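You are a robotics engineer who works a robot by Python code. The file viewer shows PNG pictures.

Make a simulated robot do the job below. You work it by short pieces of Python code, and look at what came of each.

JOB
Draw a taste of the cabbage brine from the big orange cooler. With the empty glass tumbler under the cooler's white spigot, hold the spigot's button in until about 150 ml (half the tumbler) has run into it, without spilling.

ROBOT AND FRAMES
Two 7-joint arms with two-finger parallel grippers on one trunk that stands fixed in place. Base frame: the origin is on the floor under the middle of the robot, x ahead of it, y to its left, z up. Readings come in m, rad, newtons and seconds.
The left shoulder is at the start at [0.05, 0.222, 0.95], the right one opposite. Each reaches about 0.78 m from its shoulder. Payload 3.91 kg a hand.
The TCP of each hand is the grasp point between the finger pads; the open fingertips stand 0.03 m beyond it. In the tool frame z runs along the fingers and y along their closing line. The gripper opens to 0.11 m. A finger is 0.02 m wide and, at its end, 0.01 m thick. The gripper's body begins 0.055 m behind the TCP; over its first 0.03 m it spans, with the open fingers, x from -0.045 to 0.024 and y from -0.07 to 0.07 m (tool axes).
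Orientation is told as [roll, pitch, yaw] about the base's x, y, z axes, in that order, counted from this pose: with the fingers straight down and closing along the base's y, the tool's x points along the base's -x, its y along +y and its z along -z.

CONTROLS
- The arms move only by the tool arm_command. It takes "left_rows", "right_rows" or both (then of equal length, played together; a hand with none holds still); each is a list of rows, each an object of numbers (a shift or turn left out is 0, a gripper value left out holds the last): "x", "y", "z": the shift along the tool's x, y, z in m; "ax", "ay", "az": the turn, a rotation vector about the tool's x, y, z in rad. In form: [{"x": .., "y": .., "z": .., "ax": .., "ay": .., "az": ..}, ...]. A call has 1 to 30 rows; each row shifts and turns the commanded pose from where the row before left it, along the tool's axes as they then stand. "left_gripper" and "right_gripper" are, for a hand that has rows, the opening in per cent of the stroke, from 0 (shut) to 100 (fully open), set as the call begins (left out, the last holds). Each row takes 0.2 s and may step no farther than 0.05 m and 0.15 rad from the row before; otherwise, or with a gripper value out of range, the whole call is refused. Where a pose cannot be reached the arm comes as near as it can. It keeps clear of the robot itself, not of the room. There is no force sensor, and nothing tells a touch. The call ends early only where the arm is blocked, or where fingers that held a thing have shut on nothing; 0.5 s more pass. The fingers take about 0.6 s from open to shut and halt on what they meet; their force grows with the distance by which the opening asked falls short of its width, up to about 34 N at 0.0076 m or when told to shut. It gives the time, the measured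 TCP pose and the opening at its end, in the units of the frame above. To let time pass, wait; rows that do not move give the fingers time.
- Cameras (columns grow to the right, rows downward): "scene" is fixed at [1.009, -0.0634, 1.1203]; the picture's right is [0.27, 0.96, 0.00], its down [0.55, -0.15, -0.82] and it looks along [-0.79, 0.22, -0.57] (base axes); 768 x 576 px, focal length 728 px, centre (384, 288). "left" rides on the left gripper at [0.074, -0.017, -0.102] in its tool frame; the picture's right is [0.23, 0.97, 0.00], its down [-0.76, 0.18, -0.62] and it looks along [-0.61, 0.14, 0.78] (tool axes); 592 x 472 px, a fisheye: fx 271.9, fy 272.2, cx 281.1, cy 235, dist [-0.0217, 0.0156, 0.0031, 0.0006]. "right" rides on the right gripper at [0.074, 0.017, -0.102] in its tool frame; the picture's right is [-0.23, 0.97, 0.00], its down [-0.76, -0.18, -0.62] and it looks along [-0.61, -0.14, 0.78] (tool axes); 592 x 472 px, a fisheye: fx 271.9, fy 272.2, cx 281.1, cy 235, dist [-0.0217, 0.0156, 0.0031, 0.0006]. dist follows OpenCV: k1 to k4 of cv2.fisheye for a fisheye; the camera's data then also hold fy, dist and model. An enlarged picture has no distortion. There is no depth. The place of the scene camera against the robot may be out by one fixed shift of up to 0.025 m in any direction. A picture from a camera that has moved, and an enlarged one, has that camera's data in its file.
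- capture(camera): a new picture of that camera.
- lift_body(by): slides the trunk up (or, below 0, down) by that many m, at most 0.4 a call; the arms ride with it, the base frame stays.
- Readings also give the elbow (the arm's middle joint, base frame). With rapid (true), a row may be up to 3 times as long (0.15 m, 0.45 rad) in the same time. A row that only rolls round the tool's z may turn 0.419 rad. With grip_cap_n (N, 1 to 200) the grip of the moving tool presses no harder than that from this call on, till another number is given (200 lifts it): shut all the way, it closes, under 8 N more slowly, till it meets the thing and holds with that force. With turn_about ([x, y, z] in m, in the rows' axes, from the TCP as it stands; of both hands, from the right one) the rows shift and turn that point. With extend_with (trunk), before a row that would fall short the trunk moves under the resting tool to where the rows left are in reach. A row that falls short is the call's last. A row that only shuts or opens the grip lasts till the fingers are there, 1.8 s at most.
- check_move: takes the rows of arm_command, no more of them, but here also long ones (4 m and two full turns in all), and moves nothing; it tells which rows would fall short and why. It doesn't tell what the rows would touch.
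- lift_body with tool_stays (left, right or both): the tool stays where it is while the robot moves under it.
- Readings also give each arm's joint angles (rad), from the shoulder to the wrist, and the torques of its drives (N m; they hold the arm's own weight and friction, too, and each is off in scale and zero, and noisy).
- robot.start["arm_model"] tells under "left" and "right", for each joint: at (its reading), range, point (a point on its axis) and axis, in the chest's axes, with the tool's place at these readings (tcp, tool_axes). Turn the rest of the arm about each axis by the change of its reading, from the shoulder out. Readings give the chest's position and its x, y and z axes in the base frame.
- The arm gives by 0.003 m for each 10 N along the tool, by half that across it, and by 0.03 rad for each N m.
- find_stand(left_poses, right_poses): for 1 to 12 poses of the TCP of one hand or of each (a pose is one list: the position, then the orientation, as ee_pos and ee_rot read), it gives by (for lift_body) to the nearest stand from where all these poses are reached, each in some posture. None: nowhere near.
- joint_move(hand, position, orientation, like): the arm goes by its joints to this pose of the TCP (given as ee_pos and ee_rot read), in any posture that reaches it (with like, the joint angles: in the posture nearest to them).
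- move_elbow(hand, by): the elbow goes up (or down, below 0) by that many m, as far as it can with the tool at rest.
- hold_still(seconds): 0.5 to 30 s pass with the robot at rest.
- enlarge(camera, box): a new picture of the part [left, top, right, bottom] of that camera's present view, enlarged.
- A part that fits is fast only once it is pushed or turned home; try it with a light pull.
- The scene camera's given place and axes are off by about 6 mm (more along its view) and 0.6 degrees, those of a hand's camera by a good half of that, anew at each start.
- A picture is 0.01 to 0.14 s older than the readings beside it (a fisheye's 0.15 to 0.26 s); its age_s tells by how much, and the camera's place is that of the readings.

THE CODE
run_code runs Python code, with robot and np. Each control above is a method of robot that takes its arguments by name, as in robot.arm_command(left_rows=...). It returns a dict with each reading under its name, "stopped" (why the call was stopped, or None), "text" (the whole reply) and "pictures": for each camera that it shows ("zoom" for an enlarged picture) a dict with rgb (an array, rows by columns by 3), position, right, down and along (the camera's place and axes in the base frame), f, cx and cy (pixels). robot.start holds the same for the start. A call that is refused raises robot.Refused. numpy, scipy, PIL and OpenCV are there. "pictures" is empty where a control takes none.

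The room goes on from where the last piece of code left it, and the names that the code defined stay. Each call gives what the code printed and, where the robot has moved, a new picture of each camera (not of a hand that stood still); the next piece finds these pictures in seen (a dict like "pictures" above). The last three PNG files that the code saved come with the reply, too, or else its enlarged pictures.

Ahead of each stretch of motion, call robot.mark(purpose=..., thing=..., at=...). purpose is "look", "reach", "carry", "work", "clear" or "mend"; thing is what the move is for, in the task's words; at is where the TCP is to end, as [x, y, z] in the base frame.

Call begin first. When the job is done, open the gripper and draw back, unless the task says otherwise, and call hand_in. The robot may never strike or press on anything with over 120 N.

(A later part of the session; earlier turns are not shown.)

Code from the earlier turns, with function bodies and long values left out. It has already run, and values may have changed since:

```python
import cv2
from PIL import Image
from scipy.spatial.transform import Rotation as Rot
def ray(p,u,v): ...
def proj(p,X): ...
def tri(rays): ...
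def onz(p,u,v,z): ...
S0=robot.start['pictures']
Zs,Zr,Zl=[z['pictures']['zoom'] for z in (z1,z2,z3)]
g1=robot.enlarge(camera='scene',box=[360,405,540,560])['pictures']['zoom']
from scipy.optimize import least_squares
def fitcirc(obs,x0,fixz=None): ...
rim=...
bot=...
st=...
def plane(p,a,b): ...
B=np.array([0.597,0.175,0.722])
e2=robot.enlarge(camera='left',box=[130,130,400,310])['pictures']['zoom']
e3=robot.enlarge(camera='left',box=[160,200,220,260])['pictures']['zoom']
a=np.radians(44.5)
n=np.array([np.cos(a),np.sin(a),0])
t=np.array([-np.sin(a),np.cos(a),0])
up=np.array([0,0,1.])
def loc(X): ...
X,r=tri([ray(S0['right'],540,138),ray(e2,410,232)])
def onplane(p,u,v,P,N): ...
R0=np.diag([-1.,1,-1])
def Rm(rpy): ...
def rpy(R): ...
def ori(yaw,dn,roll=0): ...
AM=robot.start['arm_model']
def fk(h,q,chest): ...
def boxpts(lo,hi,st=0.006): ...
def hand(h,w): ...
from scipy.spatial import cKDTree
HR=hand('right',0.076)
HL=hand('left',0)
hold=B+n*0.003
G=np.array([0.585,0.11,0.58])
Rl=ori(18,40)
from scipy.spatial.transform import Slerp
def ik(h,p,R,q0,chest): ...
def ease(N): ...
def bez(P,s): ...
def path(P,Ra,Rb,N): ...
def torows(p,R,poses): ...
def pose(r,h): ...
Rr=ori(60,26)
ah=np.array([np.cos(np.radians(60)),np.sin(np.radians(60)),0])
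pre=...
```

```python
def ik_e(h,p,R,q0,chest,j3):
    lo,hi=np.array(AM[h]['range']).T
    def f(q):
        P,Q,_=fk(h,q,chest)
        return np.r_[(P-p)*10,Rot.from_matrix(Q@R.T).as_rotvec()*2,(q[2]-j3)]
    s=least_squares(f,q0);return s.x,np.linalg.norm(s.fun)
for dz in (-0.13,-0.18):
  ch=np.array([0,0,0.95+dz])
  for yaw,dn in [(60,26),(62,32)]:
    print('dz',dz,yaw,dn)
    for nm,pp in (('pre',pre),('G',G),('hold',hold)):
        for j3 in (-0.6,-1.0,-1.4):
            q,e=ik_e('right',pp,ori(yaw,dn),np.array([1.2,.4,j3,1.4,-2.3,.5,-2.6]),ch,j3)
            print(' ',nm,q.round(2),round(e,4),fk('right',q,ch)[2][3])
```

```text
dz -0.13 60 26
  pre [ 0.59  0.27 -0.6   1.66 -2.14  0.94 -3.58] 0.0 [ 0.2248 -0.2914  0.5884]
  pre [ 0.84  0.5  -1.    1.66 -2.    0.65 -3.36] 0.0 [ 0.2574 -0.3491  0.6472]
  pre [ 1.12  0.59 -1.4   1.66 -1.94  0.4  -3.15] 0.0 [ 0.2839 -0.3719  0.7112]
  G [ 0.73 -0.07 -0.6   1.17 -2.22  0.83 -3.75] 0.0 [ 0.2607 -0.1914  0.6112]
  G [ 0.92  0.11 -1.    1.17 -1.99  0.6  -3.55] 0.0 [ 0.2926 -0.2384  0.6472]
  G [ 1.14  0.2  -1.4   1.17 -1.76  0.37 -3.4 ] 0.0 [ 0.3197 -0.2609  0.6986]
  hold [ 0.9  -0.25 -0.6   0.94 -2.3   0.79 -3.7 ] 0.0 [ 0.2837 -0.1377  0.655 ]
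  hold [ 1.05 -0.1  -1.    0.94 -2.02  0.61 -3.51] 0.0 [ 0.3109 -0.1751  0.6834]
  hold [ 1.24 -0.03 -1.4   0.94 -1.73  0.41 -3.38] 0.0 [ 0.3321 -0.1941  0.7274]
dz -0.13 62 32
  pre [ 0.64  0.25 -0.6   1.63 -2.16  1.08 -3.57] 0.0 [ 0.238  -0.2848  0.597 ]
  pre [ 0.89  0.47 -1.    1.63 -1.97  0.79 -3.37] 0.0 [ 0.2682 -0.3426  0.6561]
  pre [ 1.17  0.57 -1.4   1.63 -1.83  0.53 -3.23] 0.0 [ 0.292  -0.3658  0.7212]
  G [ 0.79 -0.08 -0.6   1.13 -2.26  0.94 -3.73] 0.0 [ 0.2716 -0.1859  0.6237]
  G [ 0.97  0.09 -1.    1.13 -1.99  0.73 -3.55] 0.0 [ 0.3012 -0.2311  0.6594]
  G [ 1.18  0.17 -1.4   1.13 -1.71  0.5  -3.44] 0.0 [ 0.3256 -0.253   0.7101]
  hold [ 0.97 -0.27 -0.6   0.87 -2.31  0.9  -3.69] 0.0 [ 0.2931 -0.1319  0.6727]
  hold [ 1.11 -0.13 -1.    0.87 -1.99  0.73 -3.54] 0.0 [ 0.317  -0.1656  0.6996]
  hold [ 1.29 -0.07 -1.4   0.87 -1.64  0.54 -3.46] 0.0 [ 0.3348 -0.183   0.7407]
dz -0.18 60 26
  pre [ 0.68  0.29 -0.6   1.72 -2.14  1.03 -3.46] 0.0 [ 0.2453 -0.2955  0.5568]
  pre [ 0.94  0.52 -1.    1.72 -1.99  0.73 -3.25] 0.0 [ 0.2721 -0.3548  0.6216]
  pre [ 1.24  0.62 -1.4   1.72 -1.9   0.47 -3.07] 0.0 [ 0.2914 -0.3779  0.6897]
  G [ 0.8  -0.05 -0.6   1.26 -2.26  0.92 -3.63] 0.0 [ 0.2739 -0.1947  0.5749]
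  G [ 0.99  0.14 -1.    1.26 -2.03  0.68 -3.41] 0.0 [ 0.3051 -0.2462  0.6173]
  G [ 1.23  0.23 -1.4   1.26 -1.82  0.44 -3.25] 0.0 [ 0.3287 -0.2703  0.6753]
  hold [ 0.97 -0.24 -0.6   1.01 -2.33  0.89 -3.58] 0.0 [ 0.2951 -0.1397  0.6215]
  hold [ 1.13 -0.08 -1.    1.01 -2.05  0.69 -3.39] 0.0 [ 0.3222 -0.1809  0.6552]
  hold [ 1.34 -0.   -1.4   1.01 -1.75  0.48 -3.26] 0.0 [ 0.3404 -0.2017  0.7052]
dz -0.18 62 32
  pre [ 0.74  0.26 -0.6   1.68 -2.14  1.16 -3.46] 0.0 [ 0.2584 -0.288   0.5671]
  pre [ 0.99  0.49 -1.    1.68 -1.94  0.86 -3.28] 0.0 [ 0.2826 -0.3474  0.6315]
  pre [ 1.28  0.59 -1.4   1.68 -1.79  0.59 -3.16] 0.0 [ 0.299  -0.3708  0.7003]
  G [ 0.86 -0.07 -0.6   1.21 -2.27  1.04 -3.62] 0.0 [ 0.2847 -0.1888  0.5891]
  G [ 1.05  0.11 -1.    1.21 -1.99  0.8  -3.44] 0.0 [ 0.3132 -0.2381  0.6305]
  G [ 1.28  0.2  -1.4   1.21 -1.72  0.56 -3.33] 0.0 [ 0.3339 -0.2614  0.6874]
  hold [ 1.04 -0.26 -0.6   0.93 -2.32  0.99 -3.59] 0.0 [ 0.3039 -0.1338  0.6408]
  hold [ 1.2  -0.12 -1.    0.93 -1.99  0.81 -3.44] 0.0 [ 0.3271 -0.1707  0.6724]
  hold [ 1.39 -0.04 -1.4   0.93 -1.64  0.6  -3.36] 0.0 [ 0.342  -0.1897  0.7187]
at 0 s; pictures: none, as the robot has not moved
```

```python
HLb=HL[HL[:,2]<-0.02]
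for ry,rd in [(60,12),(64,12),(64,18)]:
    PR=HR@ori(ry,rd,180).T+hold;T=cKDTree(PR)
    print('right',ry,rd,'max s',((PR-B)@n).max().round(3),'min z rel',(PR[:,2].min()-hold[2]).round(3))
    out=[]
    for ly in (5,10,15,20,25):
      for ld in (15,25,35,45):
        for ro in (-90,-60,-30,0,30,60,90):
            R=ori(ly,ld,ro);tcp=B-R@np.array([0,0.0,0.03]);PL=HLb@R.T+tcp
            dd,ii=T.query(PL,distance_upper_bound=0.06)
            C=(B+n*0.18)[:2]
            out.append((round(np.degrees(np.arccos(R[:,2]@n))),ly,ld,ro,dd.min().round(3),(np.linalg.norm(PL[:,:2]-C,axis=1).min()-0.16).round(3)))
    out.sort();best=0
    for o in out:
        if o[4]>best or (o[3]==0 and o[4]>0.02): best=max(best,o[4]);print('  ',[float(x) for x in o])
for dz in (-0.15,):
  ch=np.array([0,0,0.95+dz])
  for yaw,dn in [(62,12),(62,18)]:
    print('dz',dz,yaw,dn)
    for nm,pp in (('pre',pre),('G',G),('hold',hold)):
        for j3 in (-0.6,-1.0,-1.3):
            q,e=ik_e('right',pp,ori(yaw,dn,180),np.array([1.2,.4,j3,1.4,-2.3,.5,0]),ch,j3)
            print(' ',nm,q.round(2),round(e,4),fk('right',q,ch)[2][3])
```

```text
right 60 12 max s 0.047 min z rel -0.035
   [24.0, 25.0, 15.0, -90.0, 0.002, 0.064]
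   [24.0, 25.0, 15.0, -60.0, 0.005, 0.066]
   [31.0, 25.0, 25.0, -90.0, 0.01, 0.059]
   [31.0, 25.0, 25.0, -60.0, 0.022, 0.06]
   [34.0, 20.0, 25.0, -60.0, 0.026, 0.059]
   [38.0, 15.0, 25.0, -60.0, 0.027, 0.057]
   [39.0, 25.0, 35.0, -60.0, 0.028, 0.051]
   [42.0, 5.0, 15.0, 0.0, 0.022, 0.054]
   [42.0, 10.0, 25.0, -60.0, 0.029, 0.055]
   [42.0, 20.0, 35.0, -60.0, 0.031, 0.051]
   [45.0, 15.0, 35.0, -90.0, 0.033, 0.037]
   [45.0, 15.0, 35.0, -60.0, 0.034, 0.05]
   [46.0, 5.0, 25.0, -60.0, 0.035, 0.053]
   [46.0, 5.0, 25.0, 0.0, 0.022, 0.05]
   [48.0, 10.0, 35.0, -90.0, 0.038, 0.034]
   [51.0, 5.0, 35.0, -90.0, 0.041, 0.031]
   [51.0, 5.0, 35.0, 0.0, 0.023, 0.04]
   [54.0, 10.0, 45.0, -60.0, 0.042, 0.032]
   [54.0, 10.0, 45.0, 0.0, 0.021, 0.033]
   [57.0, 5.0, 45.0, -90.0, 0.043, 0.015]
   [57.0, 5.0, 45.0, -60.0, 0.045, 0.029]
   [57.0, 5.0, 45.0, 0.0, 0.026, 0.027]
right 64 12 max s 0.05 min z rel -0.035
   [24.0, 25.0, 15.0, -90.0, 0.002, 0.064]
   [24.0, 25.0, 15.0, -60.0, 0.005, 0.066]
   [28.0, 20.0, 15.0, -60.0, 0.006, 0.064]
   [31.0, 25.0, 25.0, -90.0, 0.015, 0.059]
   [31.0, 25.0, 25.0, -60.0, 0.025, 0.06]
   [34.0, 20.0, 25.0, -60.0, 0.027, 0.059]
   [38.0, 15.0, 25.0, -60.0, 0.028, 0.057]
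   [39.0, 25.0, 35.0, -60.0, 0.031, 0.051]
   [42.0, 5.0, 15.0, 0.0, 0.029, 0.054]
   [42.0, 10.0, 25.0, -60.0, 0.034, 0.055]
   [45.0, 15.0, 35.0, -90.0, 0.037, 0.037]
   [46.0, 5.0, 25.0, -60.0, 0.041, 0.053]
   [46.0, 5.0, 25.0, 0.0, 0.028, 0.05]
   [48.0, 10.0, 35.0, 0.0, 0.022, 0.047]
   [51.0, 5.0, 35.0, -90.0, 0.045, 0.031]
   [51.0, 5.0, 35.0, 0.0, 0.029, 0.04]
   [54.0, 10.0, 45.0, 0.0, 0.025, 0.033]
   [57.0, 5.0, 45.0, -90.0, 0.046, 0.015]
   [57.0, 5.0, 45.0, 0.0, 0.032, 0.027]
right 64 18 max s 0.05 min z rel -0.028
   [24.0, 25.0, 15.0, -90.0, 0.002, 0.064]
   [24.0, 25.0, 15.0, 0.0, 0.003, 0.065]
   [28.0, 20.0, 15.0, 0.0, 0.007, 0.062]
   [31.0, 25.0, 25.0, -60.0, 0.008, 0.06]
   [33.0, 15.0, 15.0, 0.0, 0.013, 0.06]
   [37.0, 10.0, 15.0, -30.0, 0.019, 0.058]
   [39.0, 25.0, 35.0, -60.0, 0.02, 0.051]
   [42.0, 5.0, 15.0, -30.0, 0.025, 0.055]
   [42.0, 5.0, 15.0, 0.0, 0.021, 0.054]
   [45.0, 15.0, 35.0, -90.0, 0.027, 0.037]
   [46.0, 5.0, 25.0, -60.0, 0.031, 0.053]
   [46.0, 5.0, 25.0, 0.0, 0.024, 0.05]
   [51.0, 5.0, 35.0, -90.0, 0.035, 0.031]
   [51.0, 5.0, 35.0, 0.0, 0.023, 0.04]
   [57.0, 5.0, 45.0, -90.0, 0.037, 0.015]
   [57.0, 5.0, 45.0, 0.0, 0.024, 0.027]
dz -0.15 62 12
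  pre [ 0.55  0.32 -0.6   1.64 -1.85  0.71 -0.68] 0.0 [ 0.2128 -0.3043  0.564 ]
  pre [ 0.79  0.53 -1.    1.64 -1.66  0.39 -0.57] 0.0 [ 0.2454 -0.3588  0.6208]
  pre [ 1.    0.61 -1.3   1.64 -1.47  0.2  -0.58] 0.0 [ 0.2668 -0.3773  0.6662]
  G [ 0.7  -0.03 -0.6   1.16 -1.87  0.65 -0.92] 0.0 [ 0.253  -0.2026  0.5823]
  G [ 0.87  0.15 -1.    1.16 -1.54  0.4  -0.85] 0.0 [ 0.2844 -0.2486  0.6175]
  G [ 1.03  0.22 -1.3   1.16 -1.15  0.22 -0.98] 0.0 [ 0.306  -0.2672  0.6538]
  hold [ 0.84 -0.21 -0.6   0.97 -1.98  0.62 -0.84] 0.0 [ 0.2767 -0.1493  0.6204]
  hold [ 1.   -0.06 -1.    0.97 -1.66  0.4  -0.73] 0.0 [ 0.3049 -0.1879  0.649 ]
  hold [ 1.14  0.   -1.3   0.97 -1.32  0.24 -0.77] 0.0 [ 0.323  -0.2044  0.6812]
dz -0.15 62 18
  pre [ 0.58  0.31 -0.6   1.66 -1.97  0.82 -0.55] 0.0 [ 0.2218 -0.3017  0.5695]
  pre [ 0.83  0.53 -1.    1.66 -1.82  0.51 -0.39] 0.0 [ 0.253  -0.3574  0.6283]
  pre [ 1.04  0.61 -1.3   1.66 -1.73  0.32 -0.29] 0.0 [ 0.2729 -0.3762  0.6753]
  G [ 0.72 -0.04 -0.6   1.18 -2.03  0.74 -0.76] 0.0 [ 0.2591 -0.2003  0.5885]
  G [ 0.91  0.14 -1.    1.18 -1.77  0.49 -0.61] 0.0 [ 0.2904 -0.2475  0.6253]
  G [ 1.07  0.21 -1.3   1.18 -1.53  0.31 -0.58] 0.0 [ 0.3113 -0.2665  0.6631]
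  hold [ 0.88 -0.22 -0.6   0.98 -2.13  0.71 -0.69] 0.0 [ 0.2824 -0.1465  0.6291]
  hold [ 1.04 -0.07 -1.    0.98 -1.84  0.5  -0.53] 0.0 [ 0.3101 -0.1854  0.6587]
  hold [ 1.18 -0.   -1.3   0.98 -1.59  0.34 -0.48] 0.0 [ 0.3272 -0.2021  0.6918]
at 0 s; pictures: none, as the robot has not moved
```

```python
def show(r,keys=('time_s','stopped','left_ee_pos','left_ee_rot','left_grip_width','left_joint angles','right_ee_pos','right_ee_rot','right_grip_width','right_joint angles','right_elbow','chest position')):
    for k in keys: print(k,r.get(k))
robot.mark(purpose='reach',thing='glass tumbler',at=[0.458,-0.083,0.73])
r=robot.lift_body(by=-0.15);show(r)
Rr=ori(60,14,180);Rl=ori(10,20,-20)
G=np.array([0.585,0.11,0.582])
pre=G-ah*0.105+[0,0,0.022]
pR,RR=pose(r,'right');pL,RL=pose(r,'left')
stby=B-Rl[:,2]*0.03-n*0.03-Rl[:,2]*0.05
N=26
PRp=path([pR,np.array([0.48,-0.07,0.66]),pre],RR,Rr,N);PLp=path([pL,stby],RL,Rl,N)
rr=torows(pR,RR,PRp);lr=torows(pL,RL,PLp)
print(max(np.linalg.norm([x['ax'],x['ay'],x['az']]) for x in rr),stby)
HRo=hand('right',0.11)
for (a1,b1),(a2,b2) in list(zip(PRp,PLp))[1::3]:
    P1=HRo@b1.T+a1;P2=HL@b2.T+a2
    print('minz',P1[:,2].min().round(3),'glass',(np.linalg.norm(P1[:,:2]-G[:2],axis=1).min()-0.04).round(3),'hands',cKDTree(P1).query(P2)[0].min().round(3))
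print(robot.check_move(left_rows=lr,right_rows=rr)['text'])
```

```text
time_s 2.6
stopped None
left_ee_pos [0.4486, 0.2868, 0.7572]
left_ee_rot [0.001, 0.0, 0.0]
left_grip_width 0.1102
left_joint angles [1.646, 0.918, -1.185, 1.637, 1.653, -2.011, 0.745]
right_ee_pos [0.4572, -0.083, 0.7303]
right_ee_rot [0.0, -0.001, -0.001]
right_grip_width 0.1097
right_joint angles [1.611, 0.403, -1.23, 1.546, -1.539, 1.929, -1.986]
right_elbow [0.3315, -0.3227, 0.8196]
chest position [0.0004, 0.001, 0.8005]
0.14049843967459497 [0.5016 0.1409 0.7494]
minz 0.697 glass 0.12 hands 0.228
minz 0.68 glass 0.117 hands 0.221
minz 0.653 glass 0.104 hands 0.212
minz 0.625 glass 0.087 hands 0.192
minz 0.604 glass 0.07 hands 0.174
minz 0.592 glass 0.063 hands 0.153
minz 0.588 glass 0.058 hands 0.128
minz 0.576 glass 0.053 hands 0.097
minz 0.572 glass 0.052 hands 0.087
every row is in reach
at 3 s; pictures: scene, right, left
```

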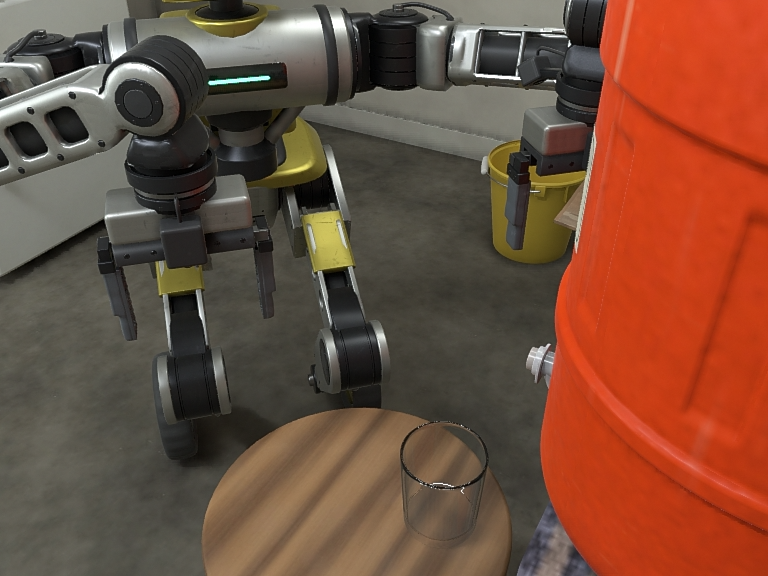

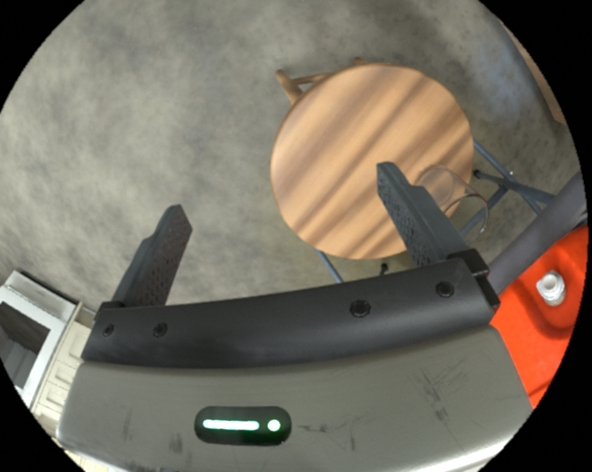

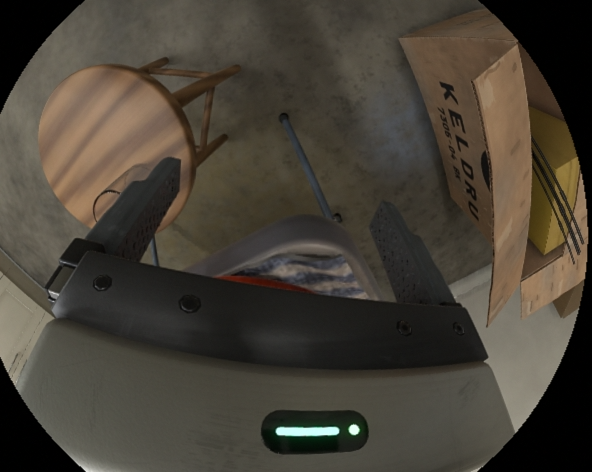

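```python
S1=dict(seen)
h1=robot.enlarge(camera='right',box=[515,255,580,320])['pictures']['zoom']
h2=robot.enlarge(camera='right',box=[405,155,505,245])['pictures']['zoom']
h3=robot.enlarge(camera='scene',box=[460,20,660,170])['pictures']['zoom']
print(proj(h1,B))
```

```text
[[423.393   50.1989]]
at 3 s; pictures: 016_zoom.png, 017_zoom.png, 018_zoom.png
```

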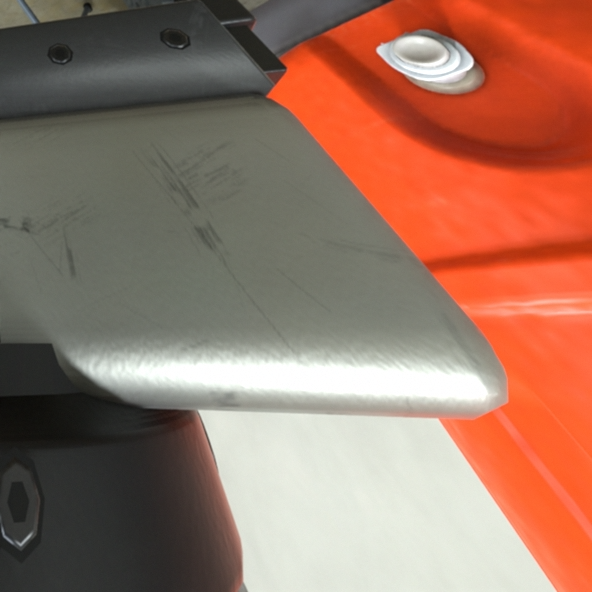

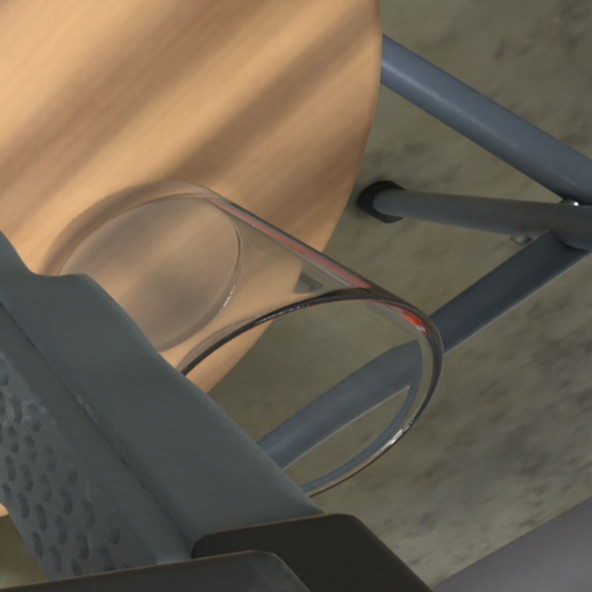

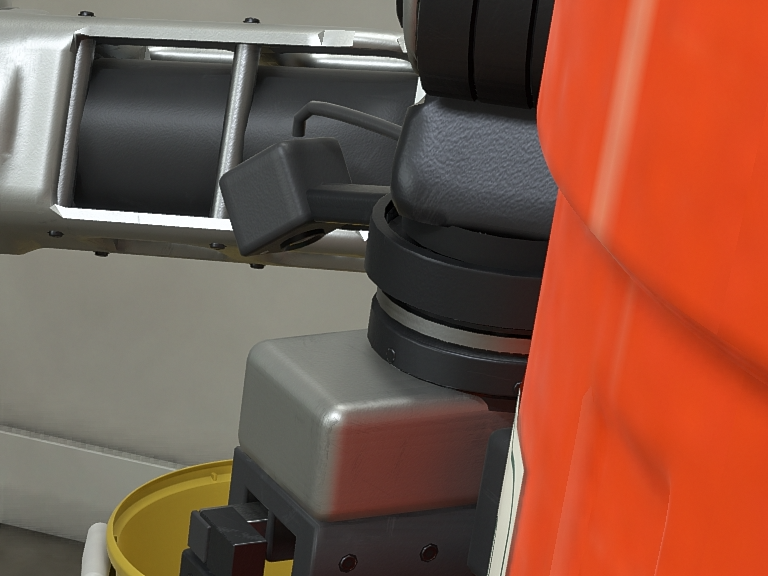

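```python
robot.mark(purpose='reach',thing='glass tumbler',at=pre.tolist())
r=robot.arm_command(left_rows=lr,right_rows=rr,left_gripper=0,right_gripper=100);show(r)
cmd={'right':(pre.copy(),Rr.copy()),'left':(stby.copy(),Rl.copy())}
print(pre,rpy(Rr),stby,rpy(Rl))
```

```text
time_s 8.3
stopped None
left_ee_pos [0.5036, 0.1408, 0.749]
left_ee_rot [-0.748, -1.081, 0.986]
left_grip_width 0.0
left_joint angles [1.578, 0.688, -1.524, 2.21, 0.386, -1.705, 1.929]
right_ee_pos [0.5322, 0.0201, 0.6054]
right_ee_rot [0.002, 1.327, -2.094]
right_grip_width 0.1097
right_joint angles [0.925, 0.571, -1.19, 1.651, -1.831, 0.291, -0.278]
right_elbow [0.266, -0.3665, 0.6517]
chest position [0.0004, 0.001, 0.8]
[0.5325 0.0191 0.604 ] [ 0.      1.3265 -2.0944] [0.5016 0.1409 0.7494] [-0.7543 -1.0823  0.991 ]
at 8 s; pictures: scene, right, left
```

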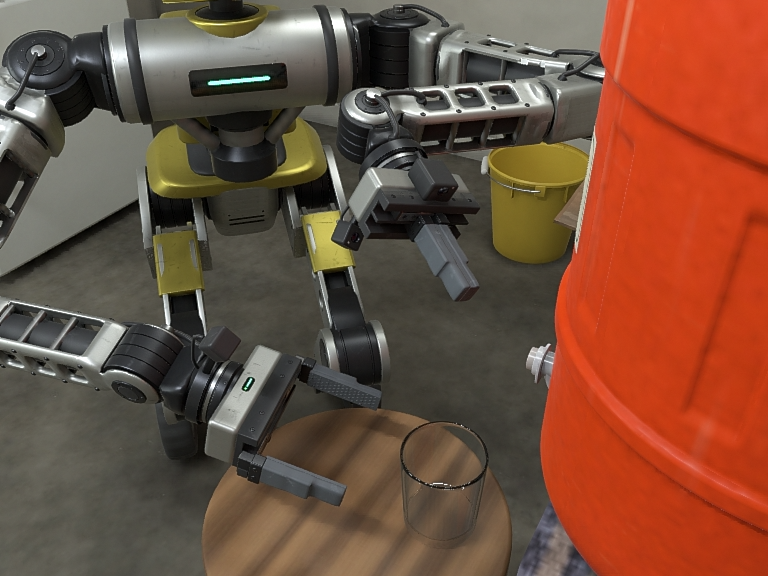

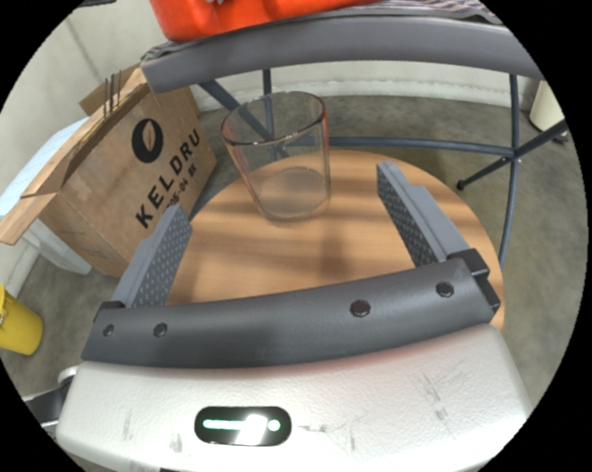

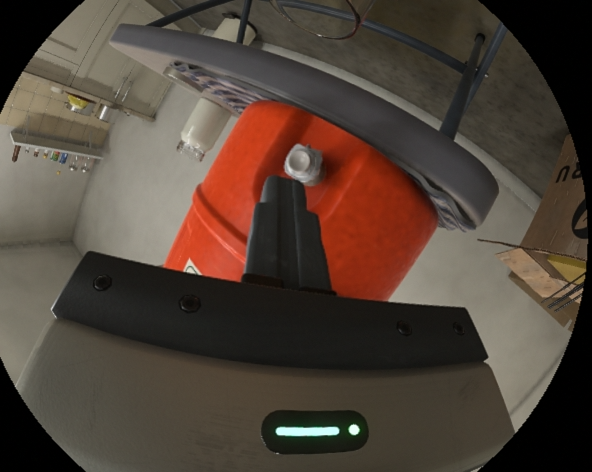

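```python
S2=dict(seen)
k1=robot.enlarge(camera='right',box=[200,75,355,230])['pictures']['zoom']
k2=robot.enlarge(camera='left',box=[260,110,350,200])['pictures']['zoom']
k3=robot.enlarge(camera='left',box=[210,30,430,230])['pictures']['zoom']
print(proj(k2,B))
```

```text
[[211.2842 396.6648]]
at 8 s; pictures: 021_zoom.png, 022_zoom.png, 023_zoom.png
```

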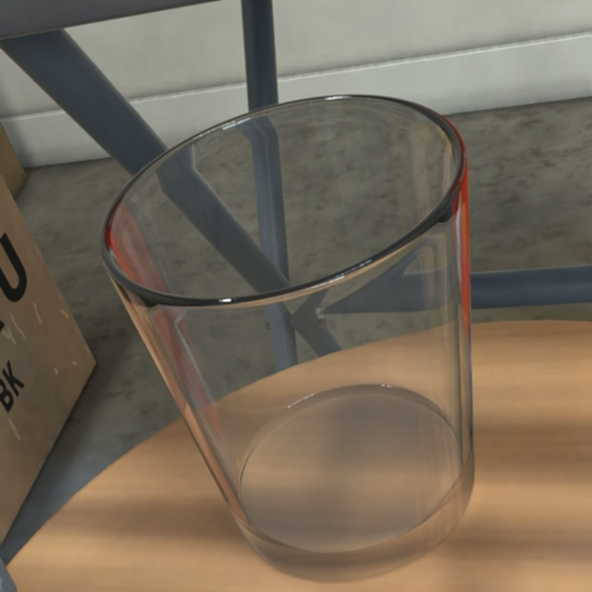

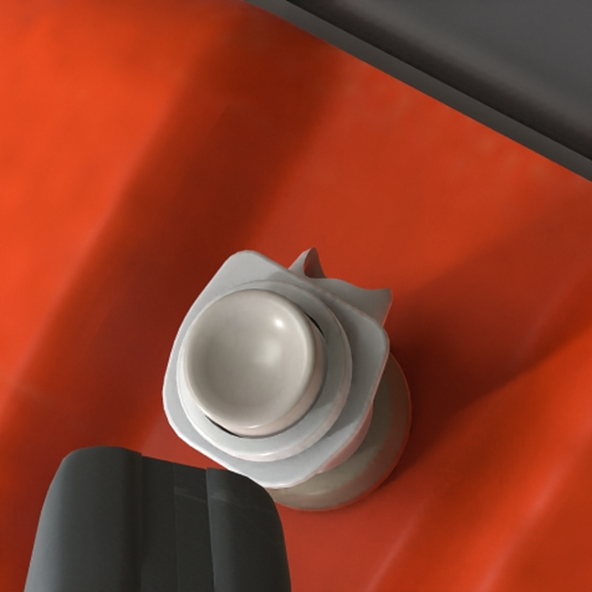

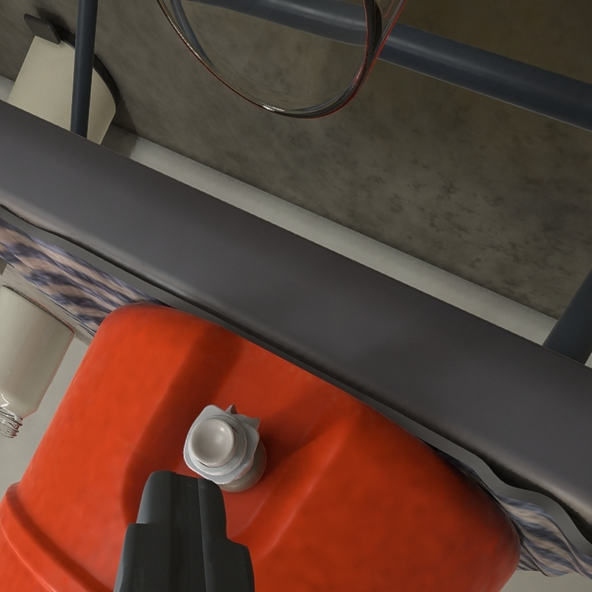

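```python
r2=r
m1=robot.enlarge(camera='scene',box=[400,220,520,310])['pictures']['zoom']
m2=robot.enlarge(camera='scene',box=[280,375,460,515])['pictures']['zoom']
m3=robot.enlarge(camera='right',box=[140,120,440,330])['pictures']['zoom']
def draw(p,pts,name,col=(0,255,0),img=None):
    im=np.ascontiguousarray(p['rgb'].copy()) if img is None else img
    for u,v in proj(p,np.array(pts)):
        if abs(u)<5000 and abs(v)<5000: cv2.circle(im,(int(round(u)),int(round(v))),2,col,-1)
    if name: Image.fromarray(im).save(name)
    return im
def tips(r,h):
    p,R=pose(r,h);w=r[h+'_grip_width']/2
    return [p+R@np.array([x,s*(w+y),0.03]) for x in (-.01,.01) for s in (-1,1) for y in (0,.01)]
draw(m1,tips(r,'left'),'a.png');draw(m2,tips(r,'right'),'b.png');draw(m3,tips(r,'right'),'c.png');
print(proj(k2,tips(r,'left')))
```

```text
[[117.1521 630.4138]
 [ 20.4118 611.2598]
 [117.1521 630.4138]
 [212.1763 649.2279]
 [163.5756 454.8824]
 [ 59.2016 432.4097]
 [163.5756 454.8824]
 [265.9463 476.9238]]
at 8 s; pictures: a.png, b.png, c.png
```

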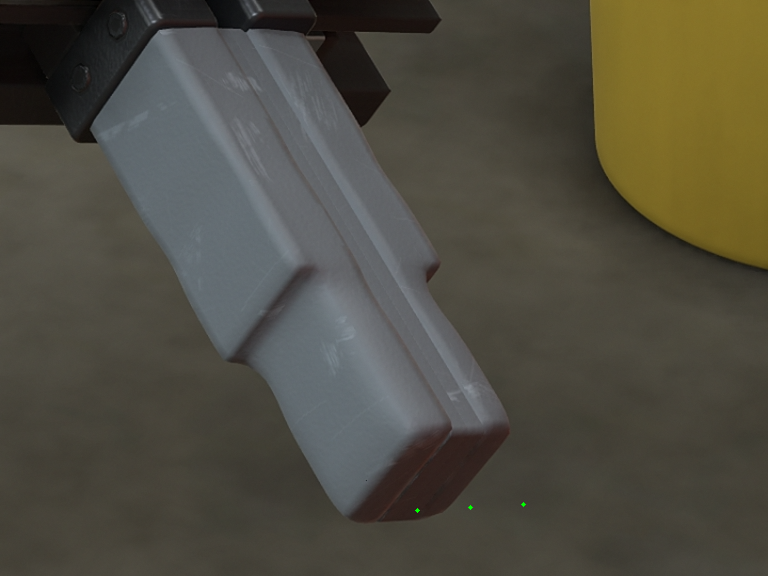

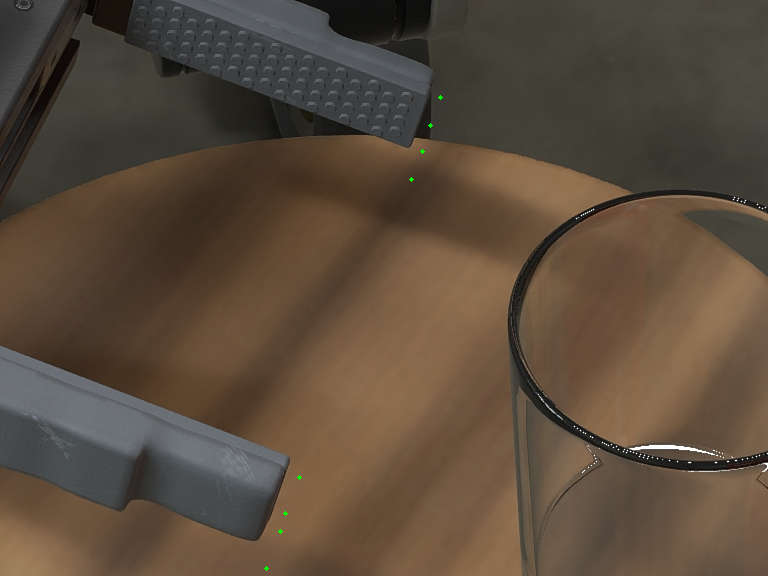

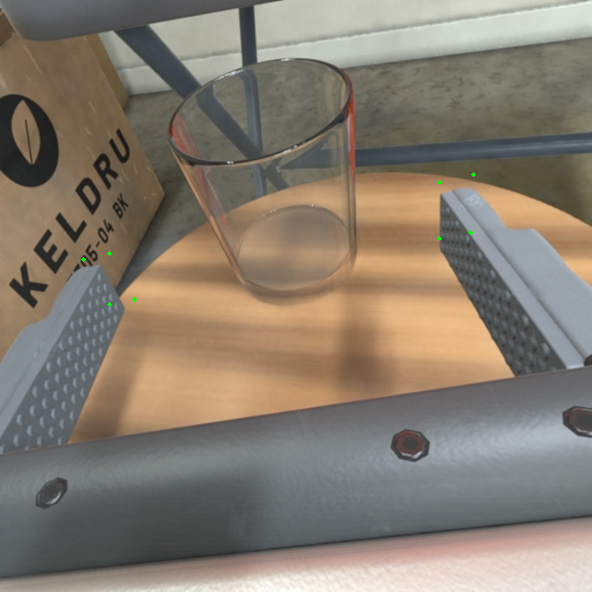

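```python
def corr(p,c):
    A=np.array([p['right'],p['down'],p['along']]).T
    A2=A@Rot.from_rotvec(c[3:]).as_matrix()
    q=dict(p);q['position']=np.array(p['position'])+A@c[:3];q['right'],q['down'],q['along']=A2.T
    return q
def tp(r,h,x,sg):
    p,R=pose(r,h);w=r[h+'_grip_width']/2
    return lambda L: p+R@np.array([x,sg*w,L])
known=[('s',m1,(451,431),tp(r2,'left',-.01,0)),('s',m1,(377,521),tp(r2,'left',.01,0)),
 ('s',m2,(429,92),tp(r2,'right',.01,-1)),('s',m2,(411,148),tp(r2,'right',-.01,-1)),('s',m2,(290,456),tp(r2,'right',.01,1)),
 ('r',m3,(99,265),tp(r2,'right',.01,-1)),('r',m3,(125,310),tp(r2,'right',-.01,-1)),('r',m3,(441,194),tp(r2,'right',.01,1)),('r',m3,(441,249),tp(r2,'right',-.01,1)),
 ('l',k2,(173,462),tp(r2,'left',.01,0))]
btn=[('s',Zs,(266,273)),('r',Zr,(177,296)),('l',e3,(176,165)),('r',h1,(420,48)),('l',k2,(248,358))]
rimo=[('s',)+rim[0],('r',)+rim[1],('l',)+rim[2],
 ('r',h2,[(180,371),(240,326),(300,300),(360,289),(415,305),(441,345),(436,390),(400,440),(350,478)]),
 ('r',k1,[(100,245),(120,196),(170,149),(240,116),(300,99),(360,94),(420,104),(455,128),(468,165),(452,208),(400,250),(330,283),(250,303),(190,306),(135,292)]),
 ('l',k3,[(158,5),(195,57),(250,100),(300,118),(345,108)])]
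boto=[('s',)+bot[0],('r',)+bot[1],('l',)+bot[2],('r',k1,[(248,540),(280,569),(330,582),(390,573),(440,546),(470,505)]),('r',h2,[(45,260),(80,215),(130,189),(180,180)])]
sto=[('s',)+st[0],('r',)+st[1],('l',)+st[2],('r',k1,[(10,565),(100,474),(170,425),(500,321),(585,320)]),('r',h2,[(380,20),(378,100),(358,190),(328,245)]),('s',m2,[(10,215),(150,160),(330,135),(500,150),(600,177)]),('s',g1,[(570,300),(605,400),(615,490),(608,570)])]
def circres(p,pts,c,rad):
    th=np.linspace(0,2*np.pi,721);C=np.c_[c[0]+rad*np.cos(th),c[1]+rad*np.sin(th),np.full(721,c[2])]
    out=[]
    for uv in pts:
        o,d=ray(p,*uv);P=o+d*(c[2]-o[2])/d[2];e=P[:2]-c[:2];e=np.r_[e/np.linalg.norm(e),0]
        tg=np.cross(up,e);nn=np.cross(tg,d);nn/=np.linalg.norm(nn)
        out.append((P-(np.array(c)+rad*e))@nn)
    return out
def BA(x):
    c={'s':x[0:6],'r':x[6:12],'l':x[12:18]};Bx=x[18:21];res=[]
    for k,p,uv,f in known:
        o,d=ray(corr(p,c[k]),*uv);res+=list(np.cross(d,f(x[30])-o)/0.0007)
    for k,p,uv in btn:
        o,d=ray(corr(p,c[k]),*uv);res+=list(np.cross(d,Bx-o)/0.0008)
    for k,p,pts in rimo: res+=list(np.array(circres(corr(p,c[k]),pts,x[21:24],x[24]))/0.0015)
    for k,p,pts in boto: res+=list(np.array(circres(corr(p,c[k]),pts,np.r_[x[21:23],x[25]+0.001],x[26]))/0.002)
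    for k,p,pts in sto: res+=list(np.array(circres(corr(p,c[k]),pts,np.r_[x[27:29],x[25]-0.003],x[29]))/0.003)
    pri=np.r_[x[0:3]/0.012,x[3:6]/0.008,x[6:9]/0.003,x[9:12]/0.006,x[12:15]/0.003,x[15:18]/0.006,(x[30]-0.03)/0.001]
    return np.r_[res,pri]
x0=np.r_[np.zeros(18),B,0.585,0.11,0.616,0.04,0.526,0.036,0.561,0.034,0.149,0.03]
s=least_squares(BA,x0,x_scale=0.001);x=s.x
print('rms',np.sqrt(np.mean(s.fun**2)),np.abs(s.fun).max());print(x[:18].reshape(3,6));print('B',x[18:21],'rim',x[21:25],'bot',x[25:27],'stool',x[27:30],'L',x[30])
print(np.sqrt(np.diag(np.linalg.inv(s.jac.T@s.jac)))[18:])
CC={'s':x[0:6],'r':x[6:12],'l':x[12:18]}
```

```text
rms 0.5099176572120979 2.0675679873368176
[[ 0.0086  0.0058  0.0151 -0.0057 -0.0085  0.0138]
 [ 0.0012 -0.0046  0.0045 -0.0032  0.0011  0.0029]
 [-0.0008 -0.0008  0.0062  0.0064  0.0004  0.0027]]
B [0.598  0.1763 0.7152] rim [0.5868 0.1102 0.6088 0.0398] bot [0.5195 0.0351] stool [0.5612 0.0337 0.1486] L 0.02988432596738634
[0.0007 0.0007 0.0007 0.0005 0.0006 0.0006 0.0003 0.0012 0.0006 0.0011
 0.001  0.0008 0.0007]
at 8 s; pictures: none, as the robot has not moved
```

```python
B=x[18:21].copy();GX=x[21:23].copy();zr=x[23];zs=x[25]
L=[('r',Zr,(0,317),(405,0)),('l',Zl,(250,322),(592,125)),('l',k3,(0,99),(592,370)),('r',S2['right'],(190,84),(510,73)),('r',S1['right'],(490,262),(578,175)),('s',g1,(755,353),(657,574)),('l',k3,(200,304),(400,411)),('r',S2['right'],(250,35),(450,24))]
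for k,p,u1,u2 in L:
    q=corr(p,CC[k]);nn,c=plane(q,u1,u2);h=np.cross(nn,up)
    ss=[ (c-nn@np.r_[B[:2],z])/(nn@n) for z in (0.62,0.63,0.64,0.65,0.66,0.67)]
    print(k,'dir',(np.degrees(np.arctan2(h[1],h[0]))%180-90).round(1),np.round(ss,4))
for k,p,pts in [('s',Zs,[(266,273),(352,380),(378,455),(345,308),(300,285)]),('l',e3,[(176,165),(325,200),(345,190),(365,345),(200,190)]),('l',k2,[(248,358),(312,249),(390,290),(350,275)])]:
    for uv in pts: print(k,uv,loc(onplane(corr(p,CC[k]),*uv,B,t)))
X,e=tri([ray(corr(Zr,CC['r']),230,338),ray(corr(e3,CC['l']),365,345),ray(corr(k2,CC['l']),322,415)]);print('base',loc(X),e)
X,e=tri([ray(corr(Zr,CC['r']),240,213),ray(corr(Zl,CC['l']),497,190),ray(corr(k3,CC['l']),368,407)]);print('corner',loc(X),X,e)
```

```text
r dir 43.5 [ 0.0458  0.0354  0.0251  0.0148  0.0045 -0.0059]
l dir 44.2 [0.0501 0.0464 0.0427 0.039  0.0353 0.0316]
l dir 44.4 [ 0.0315  0.0088 -0.0139 -0.0365 -0.0592 -0.0819]
r dir 43.0 [ 0.0269 -0.0045 -0.0358 -0.0672 -0.0986 -0.13  ]
r dir 41.4 [ 0.0414  0.0239  0.0063 -0.0113 -0.0288 -0.0464]
s dir 45.6 [0.0461 0.0476 0.0491 0.0506 0.0522 0.0537]
l dir 42.5 [0.1997 0.161  0.1222 0.0834 0.0447 0.0059]
r dir 44.2 [ 0.2427  0.1838  0.1248  0.0658  0.0069 -0.0521]
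s (266, 273) [ 0.0006 -0.      0.0003]
s (352, 380) [ 0.0149 -0.     -0.0138]
s (378, 455) [ 0.0202 -0.     -0.0258]
s (345, 308) [ 0.0125  0.     -0.0013]
s (300, 285) [0.0057 0.     0.0001]
l (176, 165) [-0.0007 -0.      0.0013]
l (325, 200) [ 0.0241  0.     -0.0198]
l (345, 190) [ 0.0267 -0.     -0.026 ]
l (365, 345) [0.0414 0.     0.0009]
l (200, 190) [ 0.0045 -0.      0.0016]
l (248, 358) [-0.0004  0.     -0.0003]
l (312, 249) [-0.0004  0.     -0.0166]
l (390, 290) [ 0.0422 -0.     -0.0227]
l (350, 275) [ 0.02   -0.     -0.0188]
base [ 0.0416  0.0008 -0.0001] [array([ 0.0004, -0.0004, -0.0001]), array([-0.0006,  0.0008, -0.0007]), array([ 0.0002, -0.0004,  0.0008])]
corner [ 0.033   0.0397 -0.0441] [0.5937 0.2277 0.6712] [array([ 0.0011, -0.0016, -0.0008]), array([-0.0029,  0.0028, -0.0023]), array([ 0.0018, -0.0011,  0.0031])]
at 8 s; pictures: none, as the robot has not moved
```

```python
def go(h,P,Rb=None,N=8,**kw):
    p,R=cmd[h];Rb=R if Rb is None else Rb
    ps=path([p]+list(P),R,Rb,N)
    r=robot.arm_command(**{h+'_rows':torows(p,R,ps)},**kw)
    cmd[h]=(ps[-1][0].copy(),ps[-1][1].copy())
    pm,Rme=pose(r,h)
    print(h,'t',r['time_s'],'stopped',r['stopped'],'err',pm-cmd[h][0],'rot',Rot.from_matrix(Rme@cmd[h][1].T).as_rotvec())
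    return r
G=np.r_[GX,0.571]-ah*0.004
robot.mark(purpose='reach',thing='glass tumbler',at=G.tolist())
r=go('right',[G-ah*0.05,G],N=9)
if r['stopped'] is None and np.linalg.norm(pose(r,'right')[0]-G)<0.005:
    r=robot.arm_command(right_rows=[{}],right_gripper=0,grip_cap_n=25)
show(r);r3=r
```

```text
right t 10.5 stopped None err [-0.0004  0.0008 -0.0026] rot [-0.0019 -0.0003 -0.0015]
time_s 11.8
stopped None
left_ee_pos [0.5035, 0.1409, 0.7492]
left_ee_rot [-0.748, -1.08, 0.988]
left_grip_width 0.0
left_joint angles [1.578, 0.688, -1.524, 2.211, 0.387, -1.703, 1.927]
right_ee_pos [0.5845, 0.1077, 0.5685]
right_ee_rot [0.005, 1.325, -2.089]
right_grip_width 0.0749
right_joint angles [0.965, 0.202, -1.203, 1.182, -1.541, 0.265, -0.684]
right_elbow [0.2958, -0.2666, 0.6398]
chest position [0.0004, 0.001, 0.8]
at 12 s; pictures: scene, right
```

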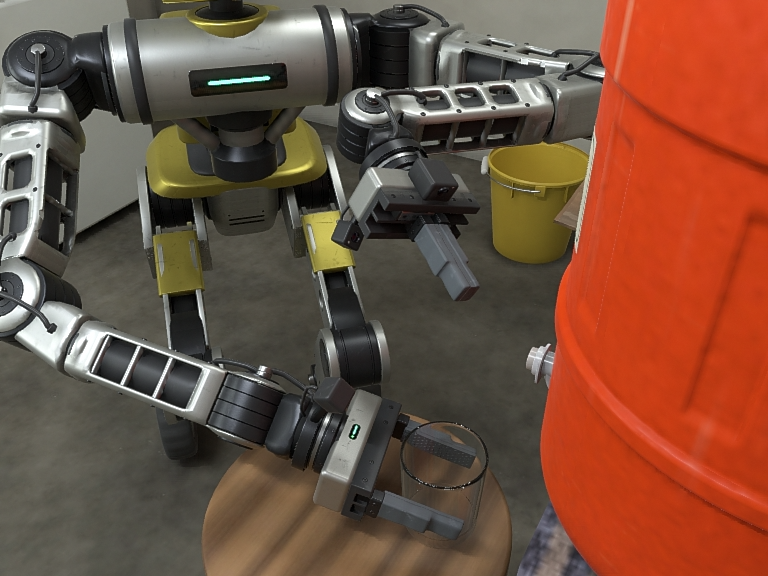

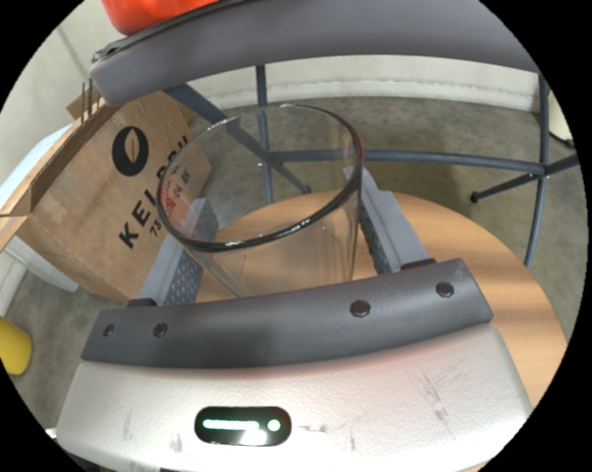

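```python
pg,Rg=pose(r3,'right')
rim_t=Rg.T@(np.r_[GX,zr]-pg);ax_t=Rg.T@up
hold=B+n*0.003-ah*0.004;hold[2]=0.617
robot.mark(purpose='carry',thing='glass tumbler',at=hold.tolist())
r=go('right',[G+[0,0,0.035],hold],N=10);show(r);r4=r
ph,Rh=pose(r,'right');print('rim centre',ph+Rh@rim_t,loc(ph+Rh@rim_t),Rh@ax_t)
def circ(c,rad,axis=up,N=48):
    e1=np.cross(axis,[1,0,0]);e1/=np.linalg.norm(e1);e2=np.cross(axis,e1)
    th=np.linspace(0,2*np.pi,N,endpoint=False)[:,None]
    return c+rad*(np.cos(th)*e1+np.sin(th)*e2)
n1=robot.enlarge(camera='scene',box=[410,330,620,520])['pictures']['zoom']
n2=robot.enlarge(camera='left',box=[200,5,420,205])['pictures']['zoom']
pts=np.vstack([circ(ph+Rh@rim_t,0.04),[B+n*0.022-up*k for k in np.arange(0.026,0.14,0.01)]])
draw(corr(n1,CC['s']),pts,'a.png');draw(corr(n2,CC['l']),pts,'b.png');
```

```text
right t 14.2 stopped None err [ 0.0014  0.0012 -0.0014] rot [0.0018 0.002  0.0001]
time_s 14.2
stopped None
left_ee_pos [0.5036, 0.1409, 0.7492]
left_ee_rot [-0.748, -1.08, 0.988]
left_grip_width 0.0
left_joint angles [1.578, 0.688, -1.524, 2.211, 0.387, -1.705, 1.927]
right_ee_pos [0.5995, 0.1761, 0.6156]
right_ee_rot [-0.011, 1.327, -2.105]
right_grip_width 0.0794
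right_joint angles [1.105, 0.0, -1.246, 1.002, -1.669, 0.269, -0.476]
right_elbow [0.3171, -0.2029, 0.673]
chest position [0.0005, 0.001, 0.8]
rim centre [0.6019 0.1785 0.6559] [ 0.0044 -0.0011 -0.0593] [ 0.0023 -0.0037  1.    ]
at 14 s; pictures: scene, right, a.png, b.png
```

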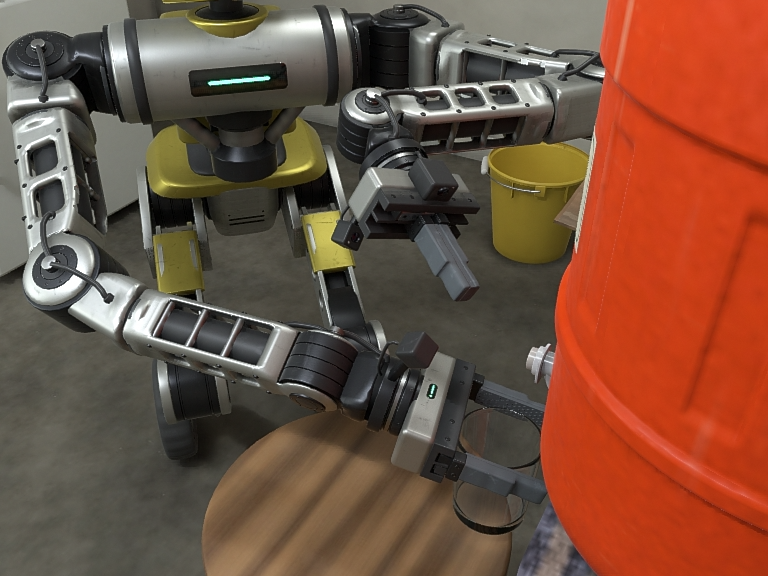

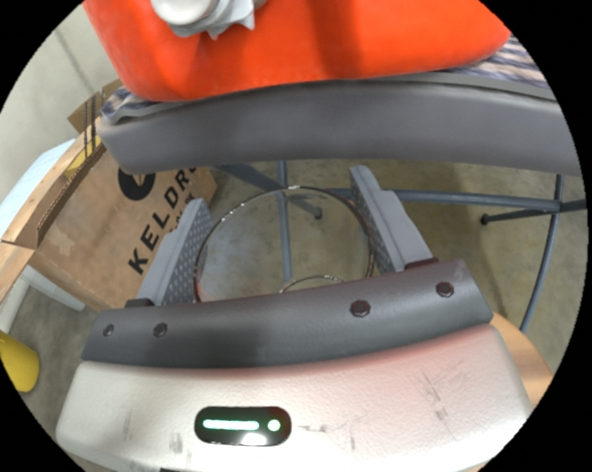

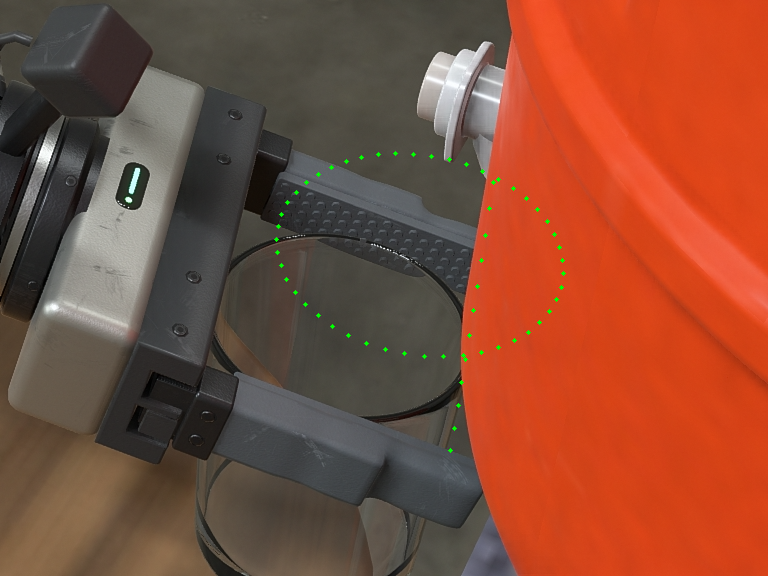

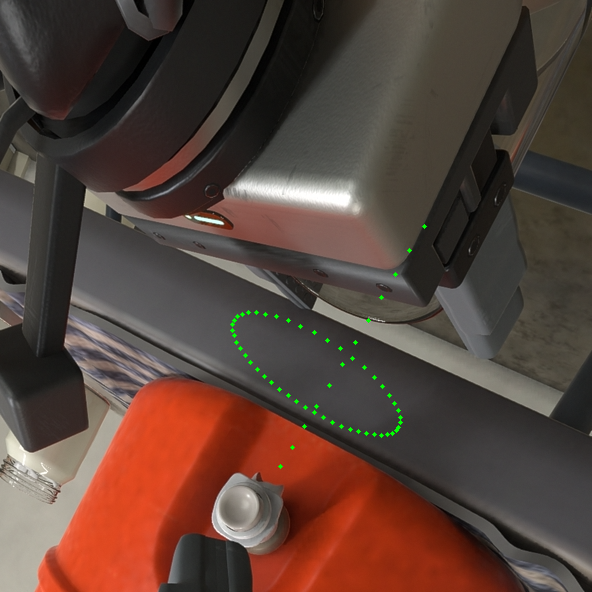

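```python
S4=dict(seen)
print(r3['text']);print(r4['text'])
o1r=robot.enlarge(camera='scene',box=[410,390,590,550]);o1=o1r['pictures']['zoom']
o2=robot.enlarge(camera='right',box=[170,140,410,330])['pictures']['zoom']
c=robot.capture(camera='left');print(c['text'])
Image.fromarray(o1['rgb']).save('a.png');Image.fromarray(o2['rgb']).save('b.png');Image.fromarray(c['pictures']['left']['rgb']).resize((1184,944),Image.LANCZOS).save('c.png')
```

```text
time_s: 11.8
left_ee_pos: [0.5035, 0.1409, 0.7492]
left_ee_rot: [-0.748, -1.08, 0.988]
left_grip_width: 0.0
left_joint angles: [1.578, 0.688, -1.524, 2.211, 0.387, -1.703, 1.927]
left_joint torques: [12.82, -0.87, 6.55, -0.2, -1.42, -0.05, 0.02]
left_elbow: [0.2904, 0.399, 0.8055]
right_ee_pos: [0.5845, 0.1077, 0.5685]
right_ee_rot: [0.005, 1.325, -2.089]
right_grip_width: 0.0749
right_joint angles: [0.965, 0.202, -1.203, 1.182, -1.541, 0.265, -0.684]
right_joint torques: [13.23, -1.61, 3.9, 3.66, 0.25, -0.66, -0.11]
right_elbow: [0.2958, -0.2666, 0.6398]
right joints allow a turn about the tool's z of: [5.934, -2.269]
trunk travel left (down, up): [-0.042, 0.441]
chest position: [0.0004, 0.001, 0.8]
chest axes: [[1.0, 0.0, 0.0], [0.0, 1.0, 0.0], [0.0, 0.0, 1.0]]
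time_s: 14.2
left_ee_pos: [0.5036, 0.1409, 0.7492]
left_ee_rot: [-0.748, -1.08, 0.988]
left_grip_width: 0.0
left_joint angles: [1.578, 0.688, -1.524, 2.211, 0.387, -1.705, 1.927]
left_joint torques: [13.02, -0.12, 6.6, 0.01, -1.41, -0.06, 0.03]
left_elbow: [0.2904, 0.399, 0.8055]
right_ee_pos: [0.5995, 0.1761, 0.6156]
right_ee_rot: [-0.011, 1.327, -2.105]
right_grip_width: 0.0794
right_joint angles: [1.105, 0.0, -1.246, 1.002, -1.669, 0.269, -0.476]
right_joint torques: [16.18, -2.62, 4.32, 4.51, 0.13, -1.18, -0.06]
right_elbow: [0.3171, -0.2029, 0.673]
right joints allow a turn about the tool's z of: [3.84, -2.443]
trunk travel left (down, up): [-0.042, 0.441]
chest position: [0.0005, 0.001, 0.8]
chest axes: [[1.0, 0.0, -0.0002], [0.0, 1.0, -0.0001], [0.0002, 0.0001, 1.0]]
taken
at 14 s; pictures: a.png, b.png, c.png
```

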